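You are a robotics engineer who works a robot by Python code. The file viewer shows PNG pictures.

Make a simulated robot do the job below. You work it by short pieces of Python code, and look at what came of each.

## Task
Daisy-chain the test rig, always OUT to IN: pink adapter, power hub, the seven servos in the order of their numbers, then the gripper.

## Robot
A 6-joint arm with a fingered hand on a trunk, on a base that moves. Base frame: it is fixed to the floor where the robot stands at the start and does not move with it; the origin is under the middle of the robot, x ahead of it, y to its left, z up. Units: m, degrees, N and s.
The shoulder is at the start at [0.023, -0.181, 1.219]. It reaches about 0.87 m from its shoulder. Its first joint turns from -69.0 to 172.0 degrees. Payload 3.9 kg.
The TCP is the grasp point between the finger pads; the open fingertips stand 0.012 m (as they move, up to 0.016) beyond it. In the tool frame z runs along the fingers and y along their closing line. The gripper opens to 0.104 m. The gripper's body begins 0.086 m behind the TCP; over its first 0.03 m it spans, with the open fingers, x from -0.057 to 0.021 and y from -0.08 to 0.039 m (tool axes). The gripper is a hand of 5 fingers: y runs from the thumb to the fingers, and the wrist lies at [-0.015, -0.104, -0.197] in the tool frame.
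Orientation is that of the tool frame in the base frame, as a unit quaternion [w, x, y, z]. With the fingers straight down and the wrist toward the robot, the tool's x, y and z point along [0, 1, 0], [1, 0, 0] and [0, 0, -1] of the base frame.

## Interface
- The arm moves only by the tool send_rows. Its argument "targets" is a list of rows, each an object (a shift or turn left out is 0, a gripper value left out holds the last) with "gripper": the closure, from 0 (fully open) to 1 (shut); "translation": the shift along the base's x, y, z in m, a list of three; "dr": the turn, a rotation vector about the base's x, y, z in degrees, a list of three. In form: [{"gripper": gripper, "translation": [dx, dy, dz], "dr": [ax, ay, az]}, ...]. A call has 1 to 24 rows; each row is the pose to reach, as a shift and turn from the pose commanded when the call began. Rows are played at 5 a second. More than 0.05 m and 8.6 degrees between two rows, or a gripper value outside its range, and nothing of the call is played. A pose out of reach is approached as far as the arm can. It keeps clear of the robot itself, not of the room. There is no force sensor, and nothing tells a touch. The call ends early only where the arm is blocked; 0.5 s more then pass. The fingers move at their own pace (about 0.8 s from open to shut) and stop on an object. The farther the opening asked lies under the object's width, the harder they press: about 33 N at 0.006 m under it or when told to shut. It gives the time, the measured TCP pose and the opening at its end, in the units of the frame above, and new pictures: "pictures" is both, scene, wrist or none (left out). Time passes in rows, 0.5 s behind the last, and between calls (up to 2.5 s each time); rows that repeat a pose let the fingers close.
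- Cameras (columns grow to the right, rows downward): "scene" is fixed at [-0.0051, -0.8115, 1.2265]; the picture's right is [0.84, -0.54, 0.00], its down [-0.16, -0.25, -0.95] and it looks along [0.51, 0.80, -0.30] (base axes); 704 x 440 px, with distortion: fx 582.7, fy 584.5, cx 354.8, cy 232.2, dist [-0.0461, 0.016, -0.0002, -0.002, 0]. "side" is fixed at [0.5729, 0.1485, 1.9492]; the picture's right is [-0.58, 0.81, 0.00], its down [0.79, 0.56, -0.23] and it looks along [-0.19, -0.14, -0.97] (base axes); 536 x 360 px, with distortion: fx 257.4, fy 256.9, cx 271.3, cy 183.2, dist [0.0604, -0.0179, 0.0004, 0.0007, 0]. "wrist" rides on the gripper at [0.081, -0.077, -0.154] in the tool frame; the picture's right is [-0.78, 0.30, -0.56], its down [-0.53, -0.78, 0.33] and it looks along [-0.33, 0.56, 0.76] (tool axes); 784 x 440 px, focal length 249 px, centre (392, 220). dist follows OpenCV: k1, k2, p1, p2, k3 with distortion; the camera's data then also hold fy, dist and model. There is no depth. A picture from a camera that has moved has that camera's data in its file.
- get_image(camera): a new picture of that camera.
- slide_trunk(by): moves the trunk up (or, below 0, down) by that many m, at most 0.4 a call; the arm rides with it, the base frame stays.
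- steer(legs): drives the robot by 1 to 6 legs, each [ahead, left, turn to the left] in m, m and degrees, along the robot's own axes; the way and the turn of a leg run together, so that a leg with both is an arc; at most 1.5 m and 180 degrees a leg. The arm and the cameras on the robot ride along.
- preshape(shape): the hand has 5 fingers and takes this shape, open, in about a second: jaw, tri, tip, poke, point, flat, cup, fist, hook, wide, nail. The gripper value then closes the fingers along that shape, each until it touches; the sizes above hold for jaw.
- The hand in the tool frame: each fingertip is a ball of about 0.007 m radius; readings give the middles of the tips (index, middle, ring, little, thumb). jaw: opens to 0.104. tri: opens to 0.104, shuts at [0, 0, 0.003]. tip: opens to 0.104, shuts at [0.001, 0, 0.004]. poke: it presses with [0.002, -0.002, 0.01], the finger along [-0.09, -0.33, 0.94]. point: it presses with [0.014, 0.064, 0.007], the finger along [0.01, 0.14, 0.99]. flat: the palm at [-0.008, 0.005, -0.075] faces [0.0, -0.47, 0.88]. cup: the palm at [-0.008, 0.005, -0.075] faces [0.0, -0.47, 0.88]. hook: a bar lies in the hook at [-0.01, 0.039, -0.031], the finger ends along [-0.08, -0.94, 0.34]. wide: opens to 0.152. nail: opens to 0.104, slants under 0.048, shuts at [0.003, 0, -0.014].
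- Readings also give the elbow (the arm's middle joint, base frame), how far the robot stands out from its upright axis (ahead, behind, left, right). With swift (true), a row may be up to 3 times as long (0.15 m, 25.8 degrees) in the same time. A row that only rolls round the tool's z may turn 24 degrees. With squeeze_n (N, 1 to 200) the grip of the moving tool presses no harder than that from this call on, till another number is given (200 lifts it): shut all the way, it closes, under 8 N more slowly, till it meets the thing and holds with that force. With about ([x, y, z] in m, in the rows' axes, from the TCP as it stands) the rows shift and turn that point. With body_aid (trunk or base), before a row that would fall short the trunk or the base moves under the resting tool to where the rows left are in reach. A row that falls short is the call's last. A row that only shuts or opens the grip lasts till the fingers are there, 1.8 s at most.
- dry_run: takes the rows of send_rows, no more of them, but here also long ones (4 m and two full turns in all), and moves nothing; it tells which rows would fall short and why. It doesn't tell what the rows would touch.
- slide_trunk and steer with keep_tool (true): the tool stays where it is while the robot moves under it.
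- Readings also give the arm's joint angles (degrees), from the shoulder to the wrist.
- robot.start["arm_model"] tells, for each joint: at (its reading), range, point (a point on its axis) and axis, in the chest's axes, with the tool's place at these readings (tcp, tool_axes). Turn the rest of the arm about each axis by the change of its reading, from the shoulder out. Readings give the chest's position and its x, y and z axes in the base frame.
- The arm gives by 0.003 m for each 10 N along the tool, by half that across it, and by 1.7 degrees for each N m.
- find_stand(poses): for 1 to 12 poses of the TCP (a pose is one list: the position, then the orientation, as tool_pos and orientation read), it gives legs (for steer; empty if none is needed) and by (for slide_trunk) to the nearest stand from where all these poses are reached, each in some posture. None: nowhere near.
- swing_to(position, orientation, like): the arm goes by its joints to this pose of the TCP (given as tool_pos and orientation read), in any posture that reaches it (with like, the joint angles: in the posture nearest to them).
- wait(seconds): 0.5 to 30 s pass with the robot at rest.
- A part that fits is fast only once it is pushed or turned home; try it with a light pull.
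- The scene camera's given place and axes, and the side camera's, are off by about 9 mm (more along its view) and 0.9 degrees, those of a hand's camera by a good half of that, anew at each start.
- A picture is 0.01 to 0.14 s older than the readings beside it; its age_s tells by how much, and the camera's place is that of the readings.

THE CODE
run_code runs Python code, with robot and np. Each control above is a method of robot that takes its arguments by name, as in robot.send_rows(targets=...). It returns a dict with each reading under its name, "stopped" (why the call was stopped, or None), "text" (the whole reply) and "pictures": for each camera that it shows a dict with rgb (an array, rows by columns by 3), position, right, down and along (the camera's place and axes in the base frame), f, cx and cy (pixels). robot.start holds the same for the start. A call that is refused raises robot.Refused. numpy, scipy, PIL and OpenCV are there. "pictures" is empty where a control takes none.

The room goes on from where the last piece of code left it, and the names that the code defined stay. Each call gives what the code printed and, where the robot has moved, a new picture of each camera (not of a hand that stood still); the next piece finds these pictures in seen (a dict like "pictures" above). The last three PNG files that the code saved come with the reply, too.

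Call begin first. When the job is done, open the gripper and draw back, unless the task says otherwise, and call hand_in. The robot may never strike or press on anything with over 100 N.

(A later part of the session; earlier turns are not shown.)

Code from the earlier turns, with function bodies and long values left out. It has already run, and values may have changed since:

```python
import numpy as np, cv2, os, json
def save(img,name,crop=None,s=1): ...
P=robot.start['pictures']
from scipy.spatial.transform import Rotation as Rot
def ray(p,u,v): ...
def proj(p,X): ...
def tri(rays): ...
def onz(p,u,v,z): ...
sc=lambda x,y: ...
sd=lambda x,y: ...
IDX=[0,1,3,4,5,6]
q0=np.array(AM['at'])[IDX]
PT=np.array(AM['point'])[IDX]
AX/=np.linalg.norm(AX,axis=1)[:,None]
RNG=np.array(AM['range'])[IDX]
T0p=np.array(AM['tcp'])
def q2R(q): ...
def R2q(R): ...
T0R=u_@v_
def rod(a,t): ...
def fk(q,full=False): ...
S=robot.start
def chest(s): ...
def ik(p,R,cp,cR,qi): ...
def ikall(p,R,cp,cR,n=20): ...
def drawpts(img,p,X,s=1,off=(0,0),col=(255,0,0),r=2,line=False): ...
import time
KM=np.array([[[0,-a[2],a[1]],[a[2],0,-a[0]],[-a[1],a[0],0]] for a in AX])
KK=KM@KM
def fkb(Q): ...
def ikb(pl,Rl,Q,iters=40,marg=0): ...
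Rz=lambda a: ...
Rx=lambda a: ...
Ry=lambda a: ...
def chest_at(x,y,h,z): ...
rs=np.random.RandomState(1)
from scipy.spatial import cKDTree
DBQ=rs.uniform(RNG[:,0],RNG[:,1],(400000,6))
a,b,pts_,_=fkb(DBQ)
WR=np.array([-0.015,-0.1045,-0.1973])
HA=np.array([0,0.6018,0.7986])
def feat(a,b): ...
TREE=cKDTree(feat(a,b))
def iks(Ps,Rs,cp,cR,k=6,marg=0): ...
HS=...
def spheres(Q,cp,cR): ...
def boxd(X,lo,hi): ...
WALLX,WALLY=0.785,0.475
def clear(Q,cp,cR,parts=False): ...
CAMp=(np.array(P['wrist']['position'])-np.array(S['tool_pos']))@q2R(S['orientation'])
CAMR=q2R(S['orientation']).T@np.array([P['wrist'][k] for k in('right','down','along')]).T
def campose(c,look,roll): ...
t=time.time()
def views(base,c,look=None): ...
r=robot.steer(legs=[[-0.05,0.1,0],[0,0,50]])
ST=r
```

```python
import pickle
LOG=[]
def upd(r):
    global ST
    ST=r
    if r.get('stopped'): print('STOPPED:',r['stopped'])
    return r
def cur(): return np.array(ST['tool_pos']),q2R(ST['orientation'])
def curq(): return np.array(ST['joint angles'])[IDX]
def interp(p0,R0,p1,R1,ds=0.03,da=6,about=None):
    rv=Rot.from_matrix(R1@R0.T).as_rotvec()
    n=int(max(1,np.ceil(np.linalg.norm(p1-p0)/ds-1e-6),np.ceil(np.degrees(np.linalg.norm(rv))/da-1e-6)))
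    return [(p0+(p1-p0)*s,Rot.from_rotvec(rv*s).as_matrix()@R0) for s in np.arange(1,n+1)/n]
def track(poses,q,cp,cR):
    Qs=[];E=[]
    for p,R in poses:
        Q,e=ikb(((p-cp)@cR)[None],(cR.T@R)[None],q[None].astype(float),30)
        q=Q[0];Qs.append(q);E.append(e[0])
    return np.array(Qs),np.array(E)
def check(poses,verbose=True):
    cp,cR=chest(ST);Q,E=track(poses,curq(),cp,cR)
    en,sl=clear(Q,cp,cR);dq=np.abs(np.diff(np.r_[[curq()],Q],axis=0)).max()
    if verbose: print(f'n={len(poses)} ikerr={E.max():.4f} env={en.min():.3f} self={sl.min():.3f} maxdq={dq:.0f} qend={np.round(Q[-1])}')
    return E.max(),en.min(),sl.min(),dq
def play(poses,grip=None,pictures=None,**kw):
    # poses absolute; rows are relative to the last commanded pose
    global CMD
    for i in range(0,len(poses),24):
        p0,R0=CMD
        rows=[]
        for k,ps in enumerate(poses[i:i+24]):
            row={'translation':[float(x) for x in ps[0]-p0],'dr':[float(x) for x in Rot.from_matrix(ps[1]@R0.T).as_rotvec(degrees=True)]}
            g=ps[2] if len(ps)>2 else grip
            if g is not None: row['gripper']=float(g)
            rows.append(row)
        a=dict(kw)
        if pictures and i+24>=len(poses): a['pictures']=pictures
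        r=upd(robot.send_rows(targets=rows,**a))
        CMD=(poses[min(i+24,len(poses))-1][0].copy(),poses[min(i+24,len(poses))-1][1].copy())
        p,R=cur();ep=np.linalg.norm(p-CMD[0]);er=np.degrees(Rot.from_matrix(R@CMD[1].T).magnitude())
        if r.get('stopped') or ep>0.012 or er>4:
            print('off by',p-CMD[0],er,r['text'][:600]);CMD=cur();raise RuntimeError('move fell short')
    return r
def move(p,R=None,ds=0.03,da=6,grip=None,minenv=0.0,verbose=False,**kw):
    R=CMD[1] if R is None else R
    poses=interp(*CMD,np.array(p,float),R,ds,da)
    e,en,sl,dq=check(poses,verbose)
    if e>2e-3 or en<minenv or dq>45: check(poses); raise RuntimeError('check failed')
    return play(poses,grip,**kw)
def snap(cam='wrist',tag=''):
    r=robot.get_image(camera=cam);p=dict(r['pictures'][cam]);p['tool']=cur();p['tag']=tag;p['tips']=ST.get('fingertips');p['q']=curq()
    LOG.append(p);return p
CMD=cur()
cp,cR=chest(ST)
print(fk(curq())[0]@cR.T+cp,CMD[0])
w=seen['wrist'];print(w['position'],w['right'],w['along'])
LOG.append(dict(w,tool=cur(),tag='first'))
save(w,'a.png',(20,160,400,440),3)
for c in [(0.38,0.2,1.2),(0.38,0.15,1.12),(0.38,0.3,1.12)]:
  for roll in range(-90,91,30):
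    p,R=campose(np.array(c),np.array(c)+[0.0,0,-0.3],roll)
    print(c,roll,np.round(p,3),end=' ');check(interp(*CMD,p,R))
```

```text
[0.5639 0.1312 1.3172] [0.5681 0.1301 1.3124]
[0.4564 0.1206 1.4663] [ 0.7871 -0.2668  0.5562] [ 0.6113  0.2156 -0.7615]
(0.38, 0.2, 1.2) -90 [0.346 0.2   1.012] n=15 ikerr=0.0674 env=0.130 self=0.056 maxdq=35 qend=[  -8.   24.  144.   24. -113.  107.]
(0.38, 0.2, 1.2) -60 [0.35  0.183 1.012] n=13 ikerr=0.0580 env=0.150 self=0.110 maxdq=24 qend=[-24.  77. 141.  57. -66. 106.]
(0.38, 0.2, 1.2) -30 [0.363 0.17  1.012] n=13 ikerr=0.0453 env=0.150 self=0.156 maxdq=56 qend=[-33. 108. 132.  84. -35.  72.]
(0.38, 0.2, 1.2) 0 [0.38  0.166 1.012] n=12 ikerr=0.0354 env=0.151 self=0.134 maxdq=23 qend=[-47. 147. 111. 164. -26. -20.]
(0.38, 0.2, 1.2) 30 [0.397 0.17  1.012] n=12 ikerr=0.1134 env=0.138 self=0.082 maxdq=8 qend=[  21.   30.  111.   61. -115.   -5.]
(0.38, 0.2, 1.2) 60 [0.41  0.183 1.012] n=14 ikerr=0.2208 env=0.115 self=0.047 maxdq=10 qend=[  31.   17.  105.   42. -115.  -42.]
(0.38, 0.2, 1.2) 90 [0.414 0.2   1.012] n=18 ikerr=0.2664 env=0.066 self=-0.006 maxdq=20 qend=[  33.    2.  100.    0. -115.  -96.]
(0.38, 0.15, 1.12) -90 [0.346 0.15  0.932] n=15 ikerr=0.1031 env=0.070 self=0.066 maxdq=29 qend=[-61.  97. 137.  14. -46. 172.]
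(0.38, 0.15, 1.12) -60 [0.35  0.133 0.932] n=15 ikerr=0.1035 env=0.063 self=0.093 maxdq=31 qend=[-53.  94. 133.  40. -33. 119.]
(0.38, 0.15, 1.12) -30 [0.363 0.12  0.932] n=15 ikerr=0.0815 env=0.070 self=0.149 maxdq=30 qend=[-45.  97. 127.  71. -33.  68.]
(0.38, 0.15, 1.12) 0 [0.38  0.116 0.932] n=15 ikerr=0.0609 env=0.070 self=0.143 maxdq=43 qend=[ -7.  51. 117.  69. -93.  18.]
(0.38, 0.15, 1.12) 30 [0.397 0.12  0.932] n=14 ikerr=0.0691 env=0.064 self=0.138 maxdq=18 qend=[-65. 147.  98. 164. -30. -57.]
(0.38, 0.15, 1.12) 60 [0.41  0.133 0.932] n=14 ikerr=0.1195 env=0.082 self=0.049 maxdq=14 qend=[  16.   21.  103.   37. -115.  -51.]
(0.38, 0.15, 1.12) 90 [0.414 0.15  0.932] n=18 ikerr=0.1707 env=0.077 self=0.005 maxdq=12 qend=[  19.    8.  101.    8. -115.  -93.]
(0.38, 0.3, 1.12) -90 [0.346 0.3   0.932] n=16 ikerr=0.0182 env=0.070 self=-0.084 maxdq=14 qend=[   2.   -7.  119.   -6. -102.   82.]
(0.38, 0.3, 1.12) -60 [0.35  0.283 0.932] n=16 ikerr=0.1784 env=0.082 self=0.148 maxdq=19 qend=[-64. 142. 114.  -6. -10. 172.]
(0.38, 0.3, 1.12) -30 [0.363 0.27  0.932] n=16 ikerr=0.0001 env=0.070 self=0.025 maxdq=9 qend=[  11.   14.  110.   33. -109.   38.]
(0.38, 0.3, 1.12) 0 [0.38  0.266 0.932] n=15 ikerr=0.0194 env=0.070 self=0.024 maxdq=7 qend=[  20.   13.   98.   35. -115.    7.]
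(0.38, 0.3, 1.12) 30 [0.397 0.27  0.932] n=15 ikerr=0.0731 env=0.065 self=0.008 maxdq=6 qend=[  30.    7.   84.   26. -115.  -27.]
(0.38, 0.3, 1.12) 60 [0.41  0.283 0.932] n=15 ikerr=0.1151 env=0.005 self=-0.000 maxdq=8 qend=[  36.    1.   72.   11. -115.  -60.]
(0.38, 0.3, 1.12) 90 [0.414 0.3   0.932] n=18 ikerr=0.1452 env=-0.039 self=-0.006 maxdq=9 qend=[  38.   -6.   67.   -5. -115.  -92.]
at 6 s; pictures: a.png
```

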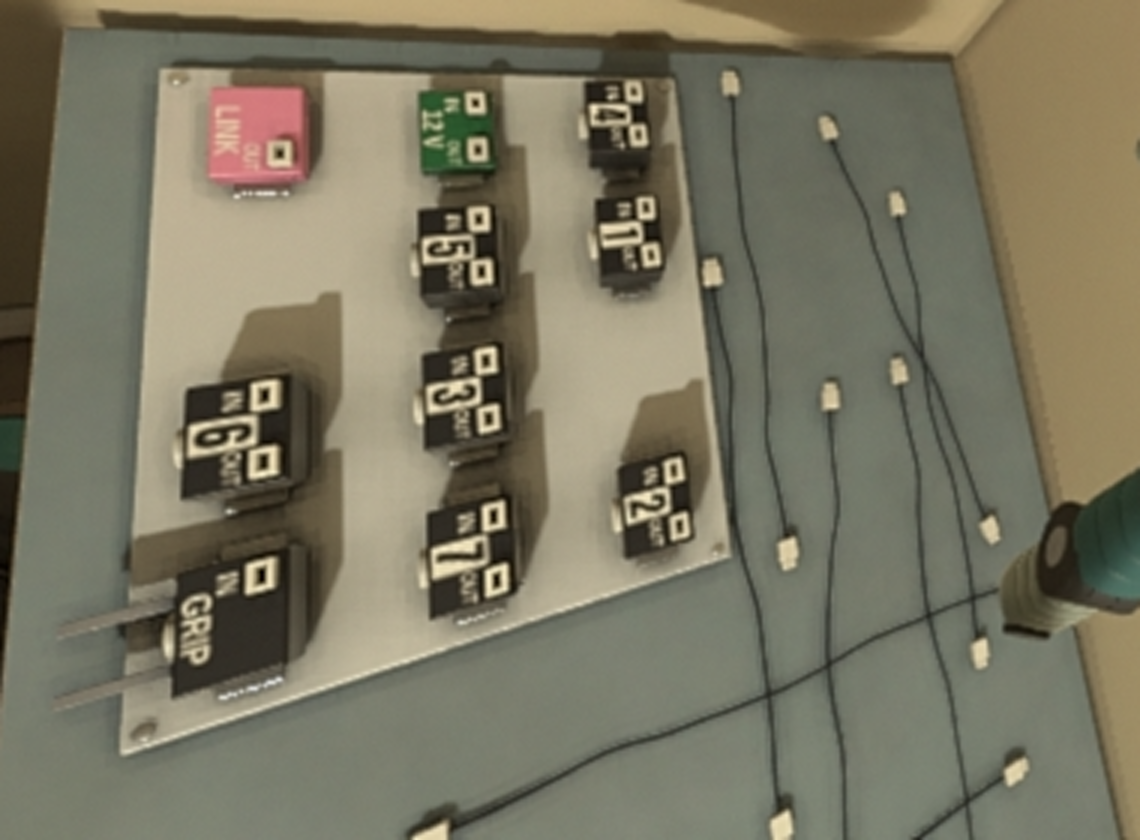

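```python
def grip(g,n=1,**kw):
    return play([CMD]*n,g,**kw)
ims=[]
for sh in ('tip','nail'):
    upd(robot.preshape(shape=sh));print(sh,ST['grip_width'],ST['fingertips'])
    for g in (0.5,0.7,0.85,1.0):
        grip(g,squeeze_n=20);print(g,ST['grip_width'],ST['fingertips'])
        if g in(0.7,0.85): ims.append(snap()['rgb'][120:400,280:600])
save(np.vstack([np.hstack(ims[:2]),np.hstack(ims[2:])]),'a.png',None,2)
```

```text
tip 0.0978 [[0.0002, 0.0582, 0.0022], [-0.0094, -0.0027, -0.0428], [-0.0252, -0.008, -0.0513], [-0.0359, -0.0091, -0.0544], [0.0, -0.0593, 0.0012]]
0.5 0.0525 [[-0.0002, 0.0326, 0.0049], [-0.0087, -0.0037, -0.0471], [-0.0249, -0.0071, -0.0552], [-0.0366, -0.0074, -0.0619], [0.0006, -0.0338, 0.0037]]
0.7 0.0305 [[0.0003, 0.0215, 0.0039], [-0.0087, -0.0037, -0.0471], [-0.0249, -0.0071, -0.0552], [-0.0374, -0.0077, -0.0607], [0.0004, -0.0215, 0.0033]]
0.85 0.0126 [[0.0004, 0.0145, 0.0037], [-0.0087, -0.0037, -0.0471], [-0.0247, -0.007, -0.0556], [-0.0373, -0.0082, -0.0625], [0.0001, -0.0147, 0.0029]]
1.0 0.0 [[0.0016, 0.0018, 0.0031], [-0.0083, -0.0027, -0.0497], [-0.0251, -0.0069, -0.0589], [-0.0368, -0.0073, -0.0652], [-0.0006, -0.0075, 0.0027]]
nail 0.0952 [[0.0001, 0.0538, 0.004], [-0.0086, -0.0036, -0.0468], [-0.0254, -0.0071, -0.0565], [-0.0361, -0.0082, -0.0619], [-0.0008, -0.0559, 0.0026]]
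0.5 0.0545 [[0.001, 0.0295, -0.0095], [-0.0093, -0.0025, -0.0474], [-0.0254, -0.0071, -0.0565], [-0.0365, -0.0079, -0.0631], [0.0, -0.0287, -0.0104]]
0.7 0.032 [[0.0024, 0.0229, -0.014], [-0.0091, -0.0035, -0.0478], [-0.0254, -0.0071, -0.0565], [-0.0357, -0.0075, -0.0615], [0.0018, -0.0245, -0.0144]]
0.85 0.0156 [[0.0035, 0.0152, -0.0133], [-0.0091, -0.0035, -0.0478], [-0.0254, -0.0071, -0.0565], [-0.0357, -0.0075, -0.0615], [0.002, -0.0159, -0.0148]]
1.0 0.0 [[0.0036, 0.0054, -0.0126], [-0.0091, -0.0035, -0.0478], [-0.0254, -0.0071, -0.0565], [-0.0357, -0.0075, -0.0615], [0.0022, -0.0064, -0.0136]]
at 19 s; pictures: scene, wrist, side, a.png
```

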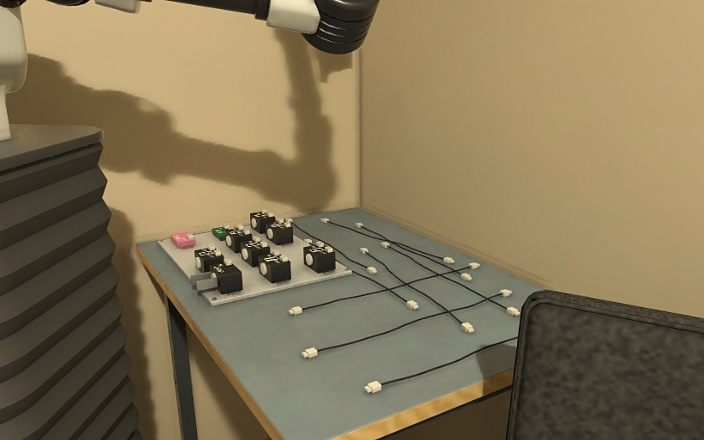

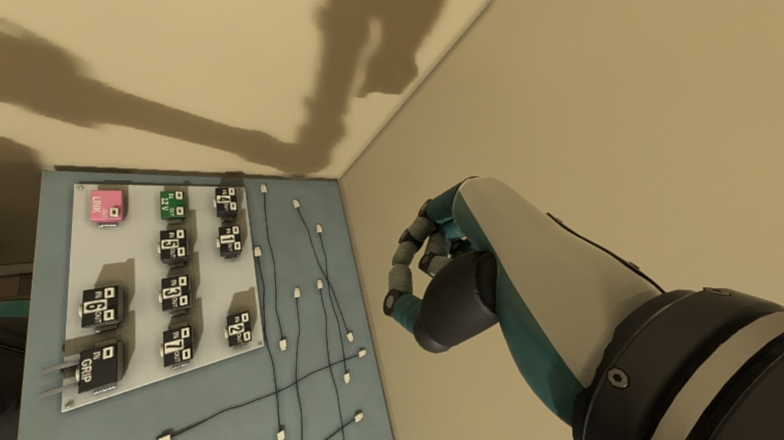

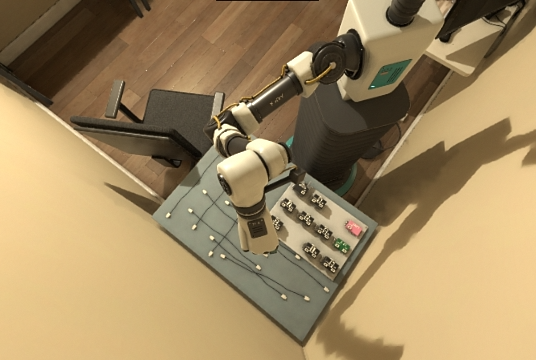

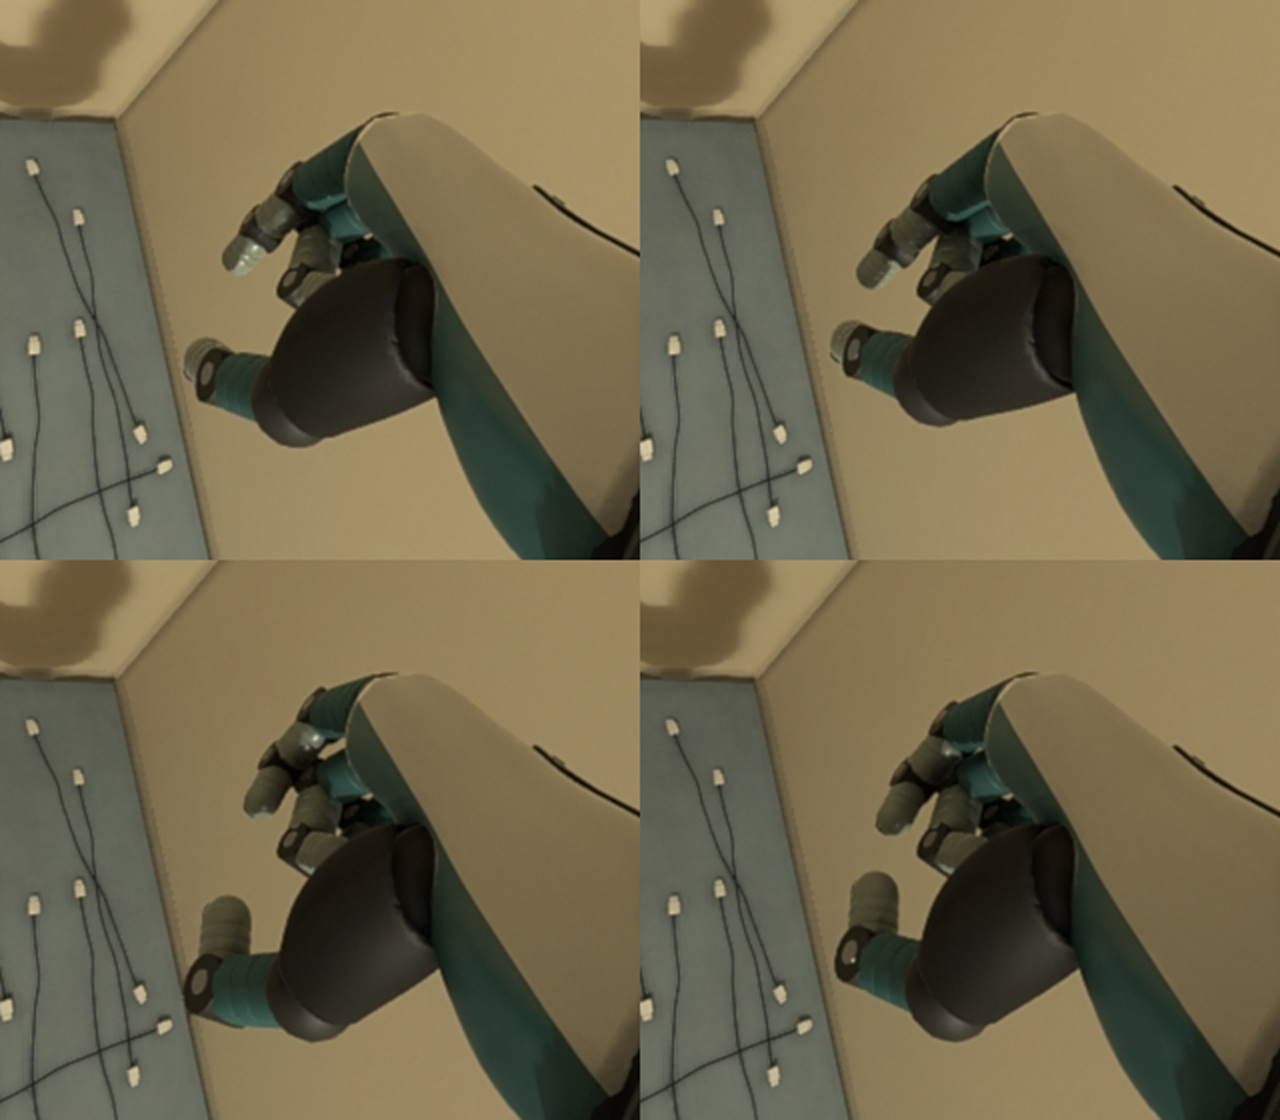

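```python
upd(robot.preshape(shape='tip'));grip(0.8)
FS=np.array([[0,0.018,0.002,0.012],[0,-0.018,0.002,0.012],[-0.02,0.015,-0.035,0.018],[-0.04,0.012,-0.042,0.018]])
def fingerclear(Q,cp,cR):
    a,b,_,_=fkb(Q);X=(a[:,None]+np.einsum('nij,kj->nki',b,FS[:,:3]))@cR.T+cp
    env=np.minimum.reduce([WALLX-X[...,0],WALLY-X[...,1],X[...,2]-0.83,boxd(X,np.array([0.26,0.06,0]),np.array([0.54,0.44,0.88]))])-FS[:,3]
    return env.min(1)
def jpath(q1,q2,cp,cR):
    s=np.linspace(0,1,200)[:,None];Q=q1+(q2-q1)*s
    a,b,_,_=fkb(Q)
    d=np.maximum.reduce([np.linalg.norm(np.diff(a,axis=0),axis=1)/0.035,np.degrees(Rot.from_matrix(b[1:]@b[:-1].transpose(0,2,1)).magnitude())/6.5,np.abs(np.diff(Q,axis=0)).max(1)/9])
    c=np.r_[0,np.cumsum(d)];n=max(1,int(np.ceil(c[-1])))
    ss=np.interp(np.linspace(0,c[-1],n+1)[1:],c,s[:,0])[:,None]
    return q1+(q2-q1)*ss
def jmove(q2,minenv=0.01,target=None,**kw):
    cp,cR=chest(ST);q1=curq();Q=jpath(q1,q2,cp,cR)
    en,sl=clear(Q,cp,cR);fc=fingerclear(Q,cp,cR)
    if min(en.min(),fc.min())<minenv or sl.min()<-0.01: raise RuntimeError(f'path clearance {en.min():.3f} {fc.min():.3f} {sl.min():.3f}')
    a,b,_,_=fkb(np.r_[[q1],Q]);a=a@cR.T+cp;b=cR@b
    o0=CMD[0]-a[0];r0=Rot.from_matrix(CMD[1]@b[0].T).as_rotvec()
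    if target is None:o1,r1=o0,r0
    else:o1=target[0]-a[-1];r1=Rot.from_matrix(target[1]@b[-1].T).as_rotvec()
    n=len(Q);poses=[]
    for i in range(1,n+1):
        s=i/n;poses.append((a[i]+o0*(1-s)+o1*s,Rot.from_rotvec(r0*(1-s)+r1*s).as_matrix()@b[i]))
    return play(poses,**kw)
def findview(T,n=200000,maxang=40,seed=0,minclr=0.03,azim=None,dist=0.0):
    cp,cR=chest(ST);rs=np.random.RandomState(seed)
    lo=np.array([-50,0,40,-60,-108,-120]);hi=np.array([70,110,138,130,-25,150])
    Q=rs.uniform(lo,hi,(n,6));best=None
    for it in range(5):
        a,b,_,_=fkb(Q);a=a@cR.T+cp;b=cR@b
        c=a+b@CAMp;Rc=b@CAMR;v=T-c;d=np.linalg.norm(v,axis=1);l=np.einsum('ni,nij->nj',v,Rc)
        u=392+249*l[:,0]/np.maximum(l[:,2],1e-3);vv=220+249*l[:,1]/np.maximum(l[:,2],1e-3)
        ang=np.degrees(np.arccos(-v[:,2]/d))
        cost=np.abs(d-dist)+np.maximum(0,np.abs(u-260)-50)*0.002+np.maximum(0,np.abs(vv-220)-50)*0.002+np.maximum(0,ang-maxang)*0.01+(l[:,2]<0)*9
        if azim is not None:
            w=np.array([np.cos(np.radians(azim[0]))*np.sin(np.radians(azim[1])),np.sin(np.radians(azim[0]))*np.sin(np.radians(azim[1])),np.cos(np.radians(azim[1]))])
            cost+=0.5*np.linalg.norm(-v/d[:,None]-w,axis=1)
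        k=np.argsort(cost)[:3000];Q=Q[k];cost=cost[k]
        en,sl=clear(Q,cp,cR);fc=fingerclear(Q,cp,cR)
        cost=cost+20*np.maximum(0,minclr-np.minimum(en,fc))+20*np.maximum(0,0.015-sl)
        k=np.argsort(cost)[:100];best=(Q[k[0]],cost[k[0]])
        Q=np.clip(np.r_[Q[k],np.repeat(Q[k],150,0)+rs.randn(15000,6)*6*0.6**it],lo,hi)
    a,b=fk(best[0]);c=cp+cR@(a+b@CAMp)
    print('view',np.round(best[0]),round(best[1],3),'cam',c,'tcp',cp+cR@a)
    return best[0]
qv=findview(np.array([0.41,0.3,0.865]),maxang=20,dist=0.2)
jmove(qv);print(ST['text'])
w=snap();save(w,'a.png',None,2)
```

```text
view [ 22.  15.  94.  47. -83. -69.] 0.0 cam [0.4066 0.2327 1.0533] tcp [0.4706 0.37   0.9365]
t: 26.2
tool_pos: [0.4742, 0.3664, 0.9311]
orientation: [0.142, -0.253, 0.954, 0.072]
grip_width: 0.0215
shape: tip
fingertips: [[0.0002, 0.0167, 0.0042], [-0.0091, -0.0035, -0.0478], [-0.0251, -0.0066, -0.0551], [-0.0353, -0.008, -0.0619], [0.0004, -0.019, 0.003]]
joint angles: [21.6, 15.5, 0.0, 93.6, 47.2, -83.2, -69.2]
elbow: [0.2554, 0.0457, 1.0465]
joints allow a turn about the tool's z of: [100.0, -60.0]
trunk travel left (down, up): [-0.434, 0.023]
robot x, y, heading: [-0.0503, 0.0993, 50.4]
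stands out: [0.586, 0.316, 0.284, 0.376]
chest position: [-0.0664, 0.0738, 1.3323]
chest axes: [[0.6373, 0.7706, -0.003], [-0.7706, 0.6374, 0.0025], [0.0038, 0.0007, 1.0]]
at 26 s; pictures: scene, wrist, side, a.png
```

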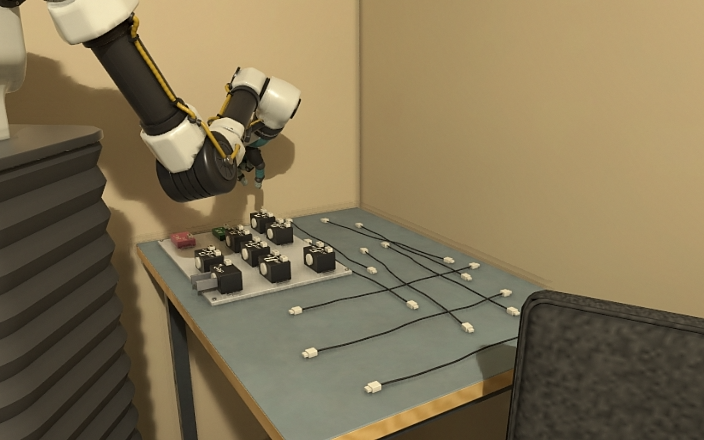

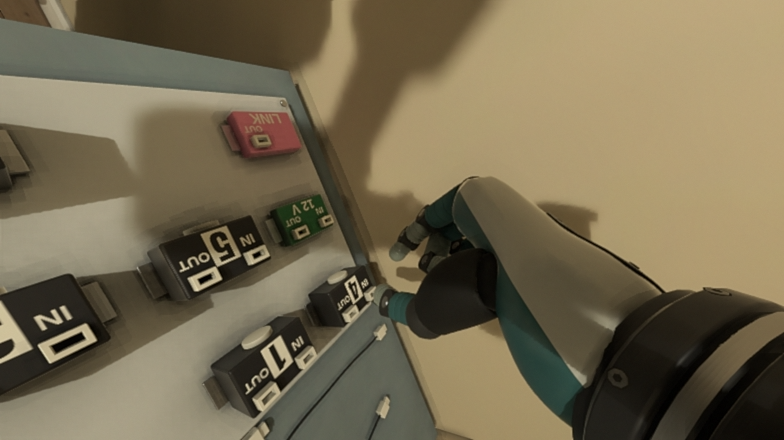

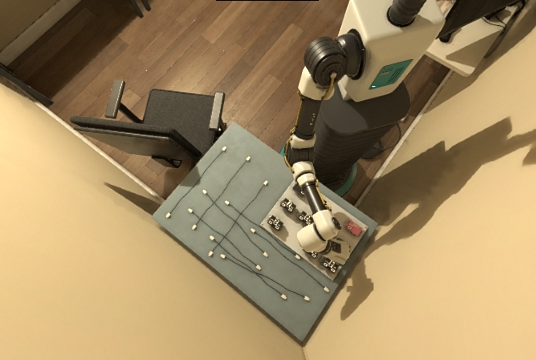

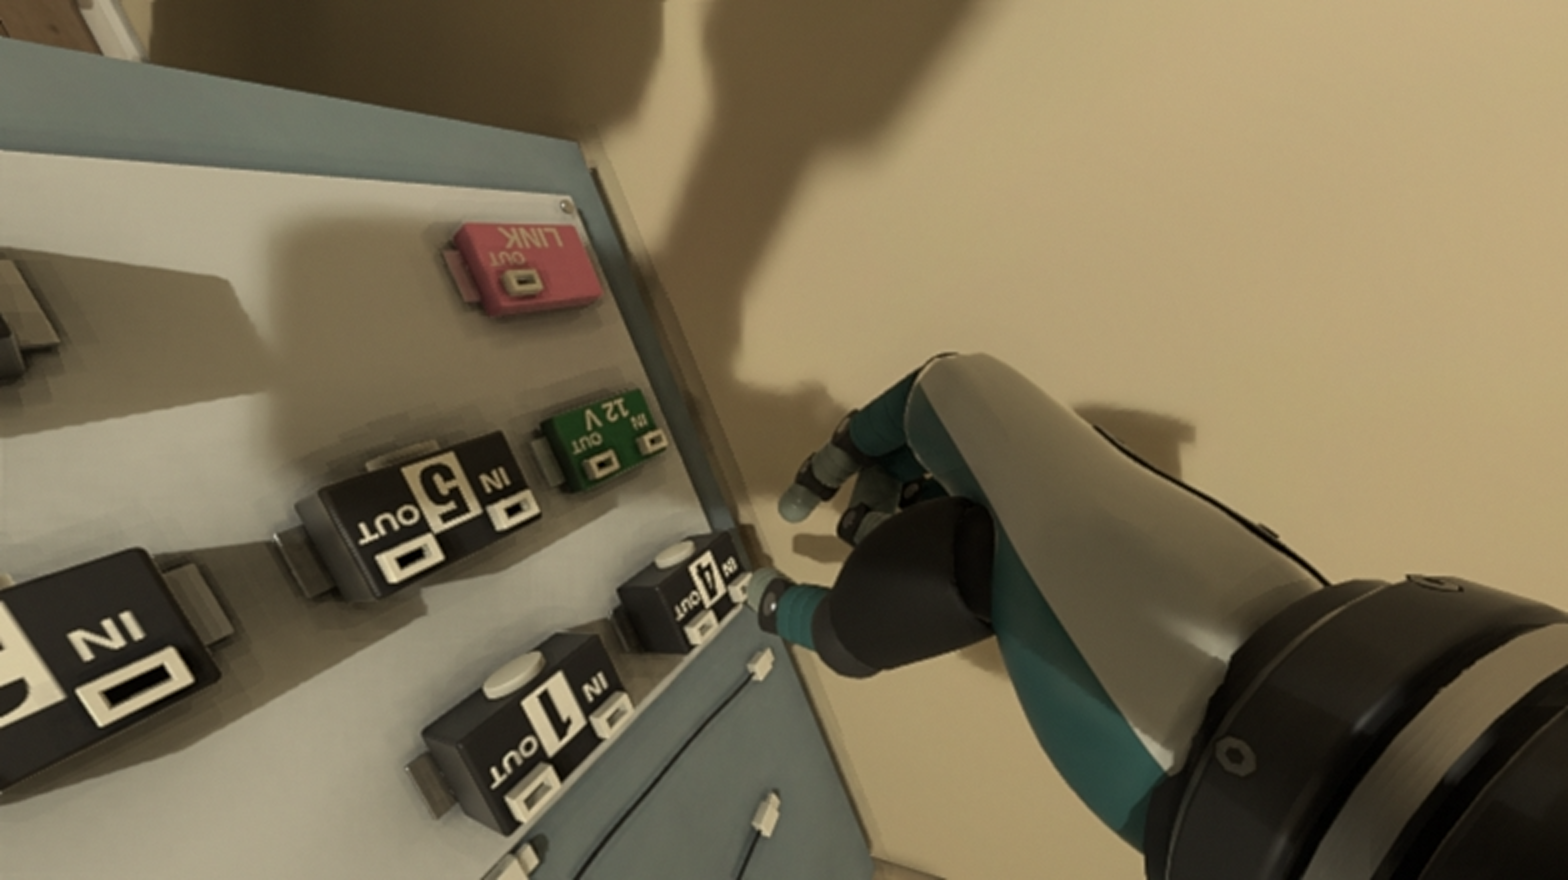

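```python
def ortho(p,z,xr,yr,res=0.0004):
    # image: up = +x, left = +y
    xs=np.arange(xr[1],xr[0],-res);ys=np.arange(yr[1],yr[0],-res)
    X,Y=np.meshgrid(xs,ys,indexing='ij');W=np.stack([X,Y,np.full_like(X,z)],-1).reshape(-1,3)
    uv=proj(p,W).reshape(*X.shape,2).astype(np.float32)
    beh=((W-p['position'])@p['along']<0).reshape(X.shape);uv[beh]=-10
    return cv2.remap(p['rgb'],uv[...,0],uv[...,1],cv2.INTER_CUBIC)
V=[w]
for T,az,d in [((0.41,0.33,0.865),(180,25),0.17),((0.45,0.33,0.865),(-30,25),0.17),((0.40,0.2,0.865),(-90,10),0.17)]:
    qv=findview(np.array(T),maxang=40,dist=d,azim=az)
    jmove(qv);V.append(snap())
save(np.hstack([ortho(v,0.872,(0.24,0.56),(0.04,0.46),0.0006) for v in V[:2]]),'a.png')
save(np.hstack([ortho(v,0.872,(0.24,0.56),(0.04,0.46),0.0006) for v in V[2:]]),'b.png')
```

```text
view [ 13.  11. 102.  19. -77. -12.] 0.2 cam [0.3635 0.2849 1.0758] tcp [0.4758 0.3253 0.9262]
view [ 48.  17.  40.  36. -76. -53.] 0.061 cam [0.5142 0.2798 1.0486] tcp [0.5831 0.3289 0.877 ]
Traceback (most recent call last):
  File "code13", line 12, in <module>
    jmove(qv);V.append(snap())
    ~~~~~^^^^
  File "code12", line 18, in jmove
    if min(en.min(),fc.min())<minenv or sl.min()<-0.01: raise RuntimeError(f'path clearance {en.min():.3f} {fc.min():.3f} {sl.min():.3f}')
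                                                        ^^^^^^^^^^^^^^^^^^^^^^^^^^^^^^^^^^^^^^^^^^^^^^^^^^^^^^^^^^^^^^^^^^^^^^^^^^^^^^^^^^
RuntimeError: path clearance 0.049 -0.007 0.021
at 28 s; pictures: scene, wrist, side
```

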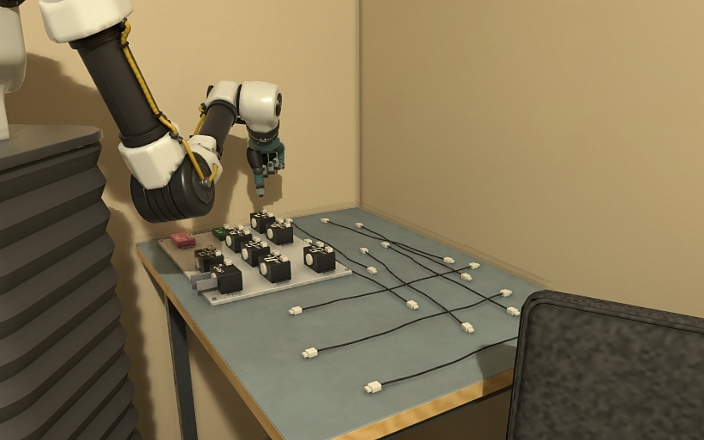

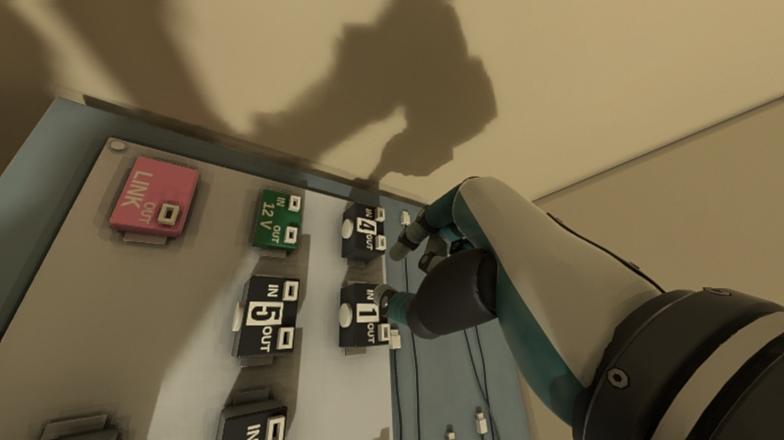

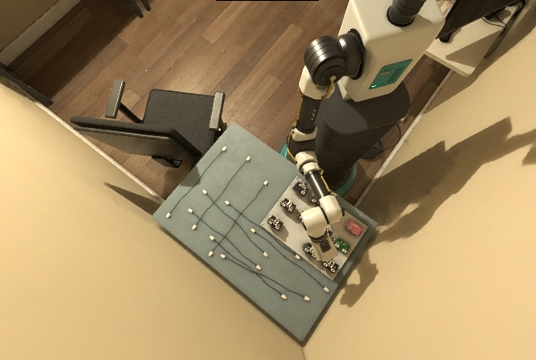

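```python
def pathclr(q1,q2,cp,cR,n=25):
    Q=q1+(q2-q1)*np.linspace(0,1,n)[:,None]
    en,sl=clear(Q,cp,cR);fc=fingerclear(Q,cp,cR)
    return min(en.min(),fc.min(),sl.min()+0.02)
def jgo(q2,minclr=0.02,target=None,**kw):
    cp,cR=chest(ST);q1=curq()
    need=min(minclr,pathclr(q1,q1,cp,cR,1)-0.002,pathclr(q2,q2,cp,cR,1)-0.002)
    if pathclr(q1,q2,cp,cR)>=need: return jmove(q2,minenv=need-0.003,target=target,**kw)
    rs=np.random.RandomState(0);c=[]
    for i in range(400):
        v=np.clip((q1+q2)/2+rs.randn(6)*rs.choice([5,10,20,30]),RNG[:,0]+8,RNG[:,1]-8)
        if abs(v[4])<20: continue
        if min(pathclr(q1,v,cp,cR),pathclr(v,q2,cp,cR))>=need: c.append((np.linalg.norm(v-q1)+np.linalg.norm(v-q2),i,v))
    if not c: raise RuntimeError('no path')
    v=min(c)[2];jmove(v,minenv=need-0.005);return jmove(q2,minenv=need-0.005,target=target,**kw)
for T,az,d in [((0.45,0.33,0.865),(-30,25),0.17),((0.40,0.2,0.865),(-90,10),0.17),((0.42,0.12,0.865),(0,15),0.17),((0.32,0.15,0.865),(0,15),0.17)]:
    qv=findview(np.array(T),maxang=40,dist=d,azim=az)
    jgo(qv);V.append(snap())
for i,n in enumerate('abc'):
    save(np.hstack([ortho(v,0.872,(0.24,0.56),(0.04,0.46),0.0006) for v in V[2*i:2*i+2]]),n+'.png')
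```

```text
view [ 48.  17.  40.  36. -76. -53.] 0.061 cam [0.5142 0.2798 1.0486] tcp [0.5831 0.3289 0.877 ]
view [ 14.  19. 106.  35. -94. -72.] 0.039 cam [0.3995 0.1645 1.0689] tcp [0.4872 0.2702 0.9356]
view [-21.  57. 114.  51. -98.  72.] 0.003 cam [0.4635 0.1191 1.029 ] tcp [ 0.4198 -0.0014  0.887 ]
view [ -26.   53.  133.   49. -108.   85.] 0.036 cam [0.3714 0.1487 1.0605] tcp [0.3267 0.0293 0.9179]
at 42 s; pictures: scene, wrist, side, a.png, b.png, c.png
```

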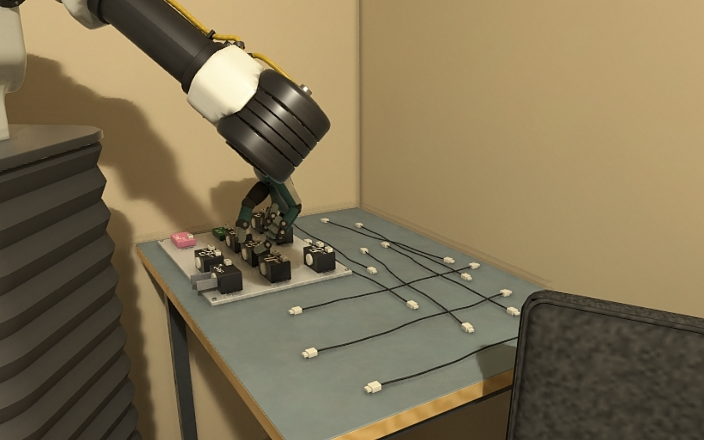

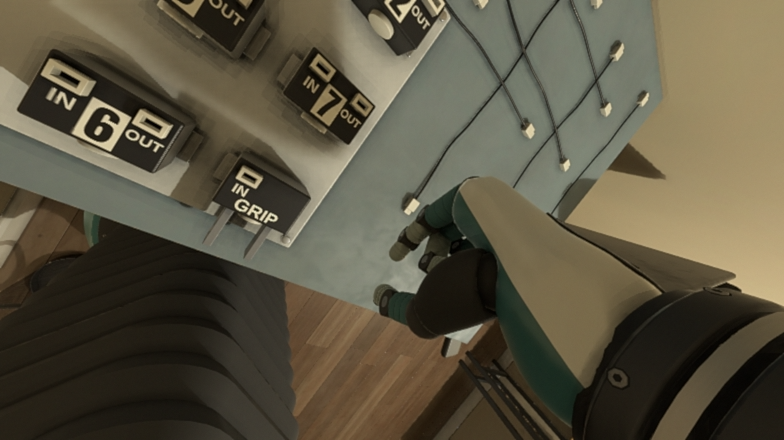

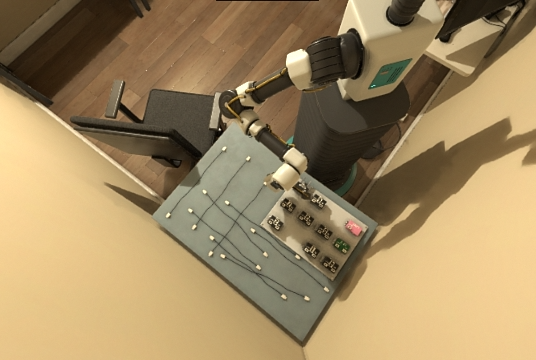

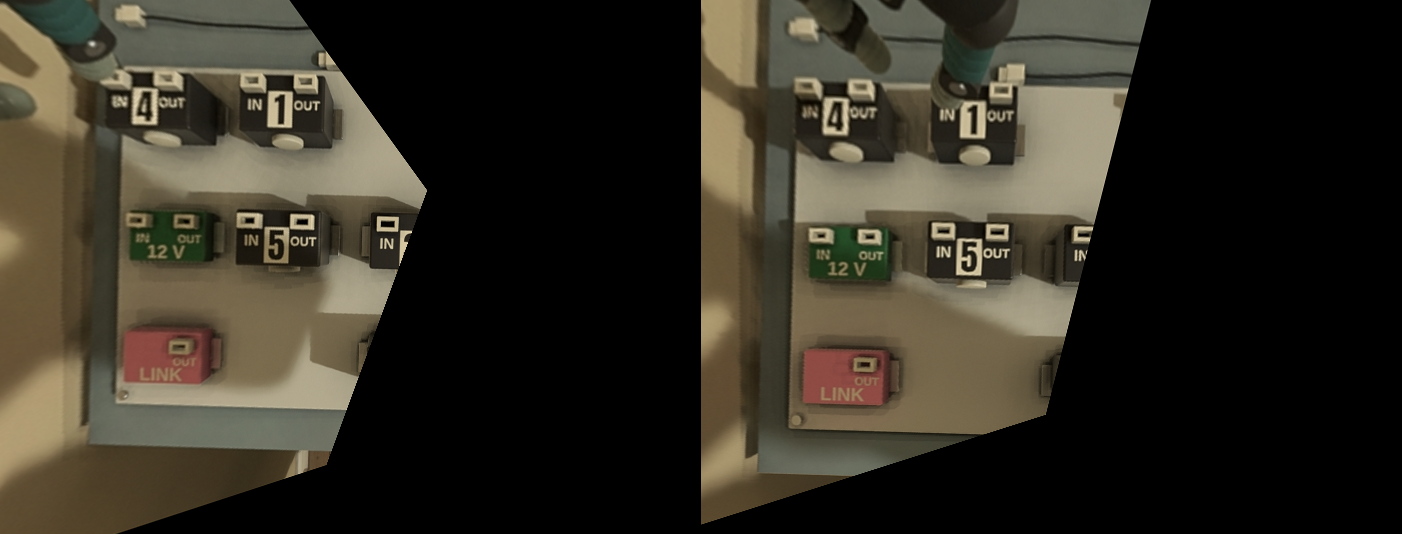

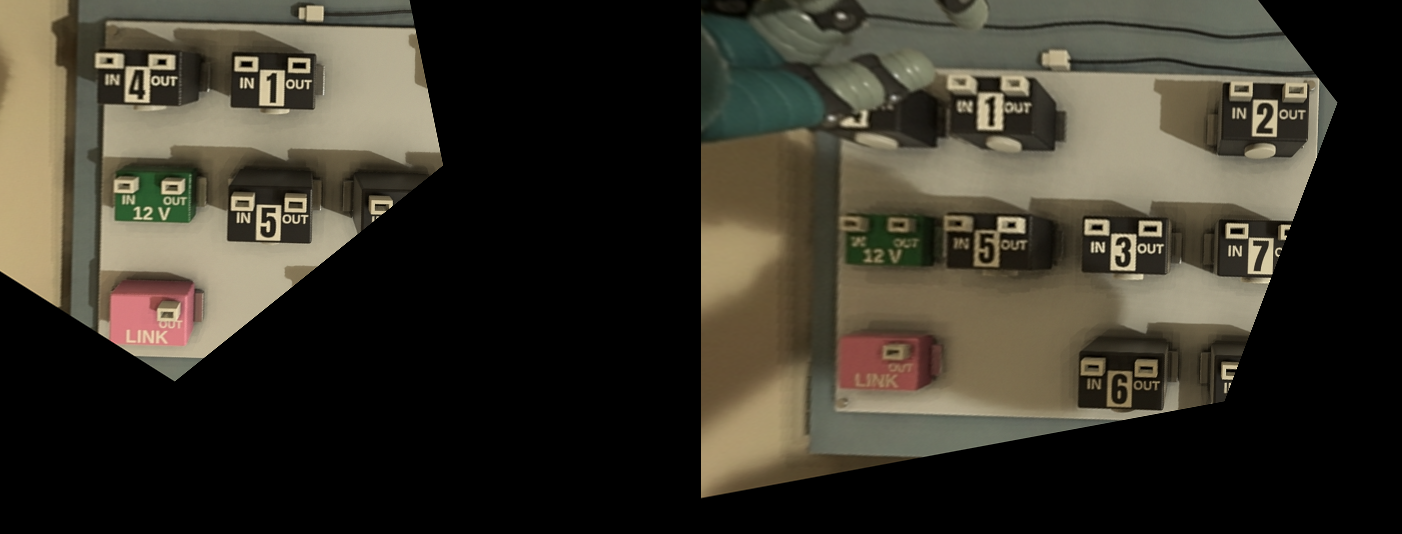

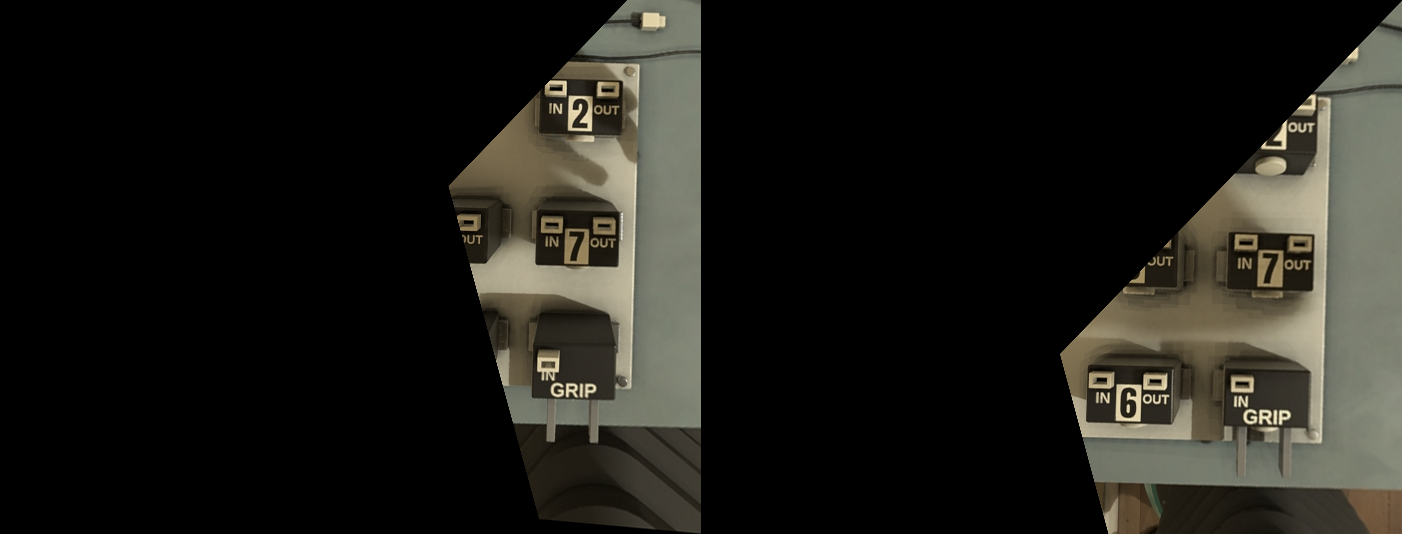

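```python
CB={'A':((337,156),(113,420)),'B':((433,194),(217,467)),'C':((503,291),(283,574)),'D':((259,327),(502,577)),'E':((349,371),(632,586)),'F':((202,402),(473,629)),'G':((452,482),(745,716)),'H':((288,511),(576,746)),'I':((331,584),(667,752))}
for k,(a,b) in CB.items():
    a=onz(P['side'],*sd(*a),0.826);b=onz(P['side'],*sd(*b),0.826);print(k,a,b,np.linalg.norm(a-b))
T=onz(P['side'],*sd(452,482),0.826)
VP=[]
for az in [(-90,20),(0,30)]:
    qv=findview(T,maxang=50,dist=0.13,azim=az,minclr=0.02)
    jgo(qv);VP.append(snap())
ims=[]
for v in VP:
    u,vv=proj(v,T)[0].astype(int);ims.append(cv2.resize(v['rgb'][vv-45:vv+45,u-45:u+45],None,fx=7,fy=7,interpolation=cv2.INTER_CUBIC))
save(np.hstack(ims),'a.png')
```

```text
A [ 0.3458 -0.2809  0.826 ] [ 0.7259 -0.2893  0.826 ] 0.3801897339101375
B [ 0.3184 -0.1631  0.826 ] [ 0.7005 -0.1662  0.826 ] 0.38209199159212404
C [ 0.3649 -0.0305  0.826 ] [ 0.7458 -0.0393  0.826 ] 0.38107425256766186
D [ 0.5554 -0.2267  0.826 ] [0.616  0.1493 0.826 ] 0.3809115147509538
E [ 0.5368 -0.1153  0.826 ] [0.5442 0.265  0.826 ] 0.38039200900269854
F [ 0.656  -0.2242  0.826 ] [0.6751 0.155  0.826 ] 0.3797168299363095
G [0.5679 0.0485 0.826 ] [0.5817 0.4271 0.826 ] 0.3788469507283613
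H [ 0.6928 -0.0754  0.826 ] [0.7042 0.3047 0.826 ] 0.38031509124650265
I [0.7249 0.0078 0.826 ] [0.6555 0.3817 0.826 ] 0.38029821562126487
view [  24.   43.   57.   84.  -86. -120.] 0.037 cam [ 0.5704 -0.0067  0.9751] tcp [0.5919 0.1483 0.865 ]
view [  28.   43.   41.   27. -108.   35.] 0.052 cam [0.6584 0.049  0.9827] tcp [ 0.5479 -0.0661  0.8772]
at 57 s; pictures: scene, wrist, side, a.png
```

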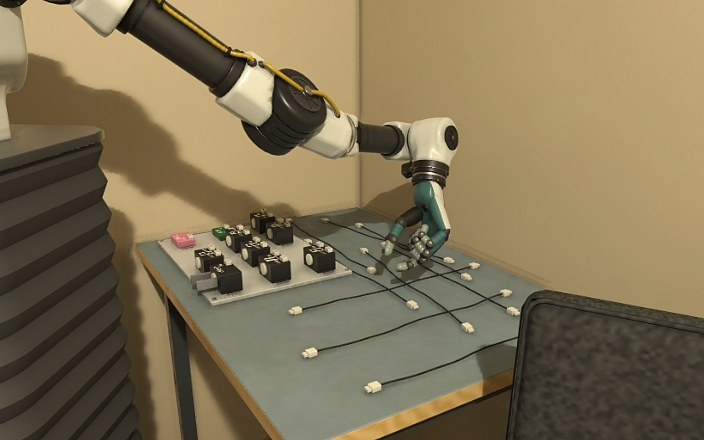

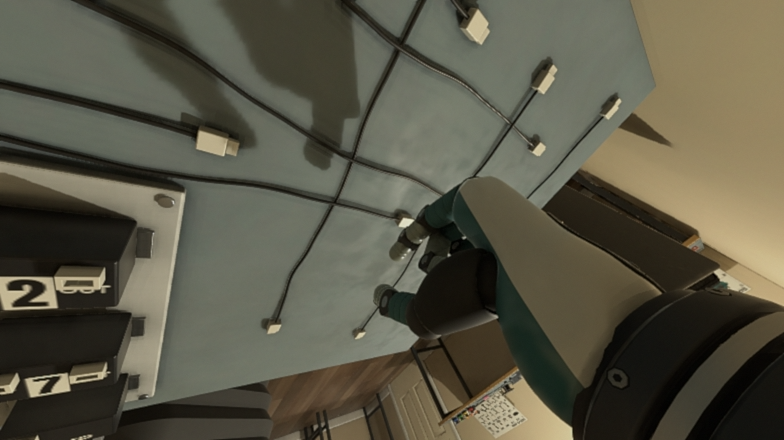

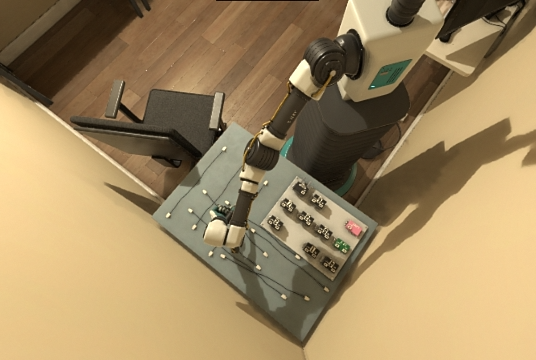

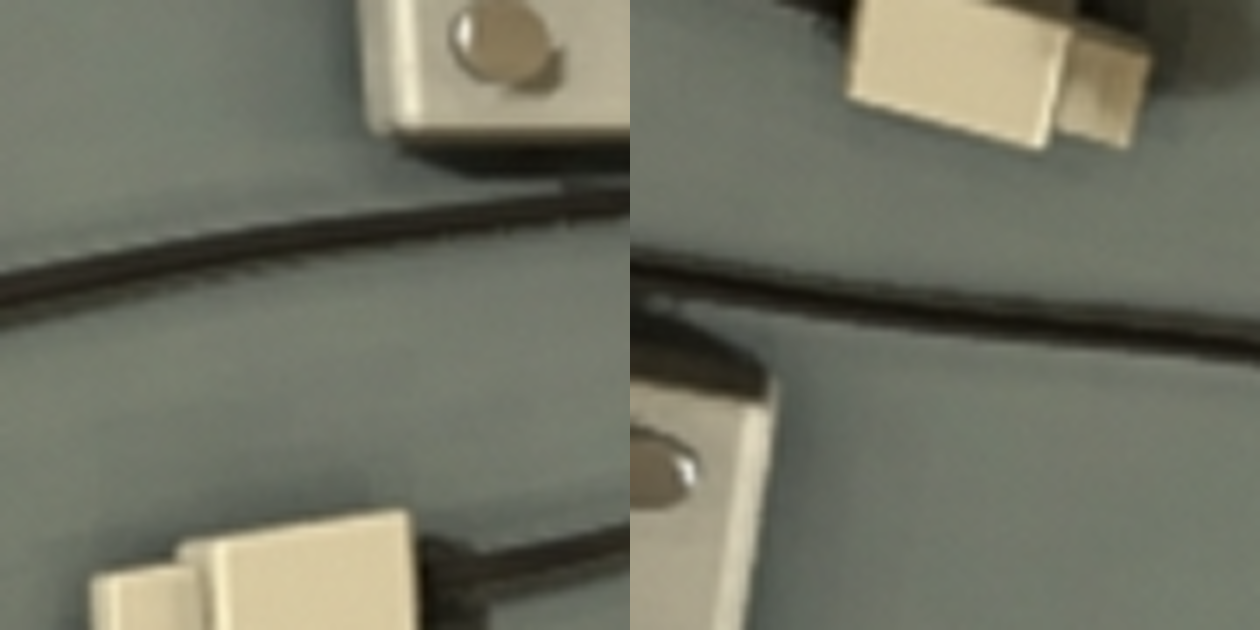

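```python
def crop(v,X,h=40,s=7):
    u,vv=np.round(proj(v,X)[0]).astype(int)
    M=np.array([[s,0,-(u-h)*s+(s-1)/2],[0,s,-(vv-h)*s+(s-1)/2]],float)
    return cv2.warpAffine(v['rgb'],M,(2*h*s,2*h*s),flags=cv2.INTER_CUBIC),(u-h,vv-h)
T=onz(VP[1],215,141,0.828);print(T)
save(np.hstack([crop(v,T)[0] for v in VP]),'a.png')
save(VP[0],'b.png')
```

```text
[0.5936 0.0491 0.828 ]
at 57 s; pictures: a.png, b.png
```

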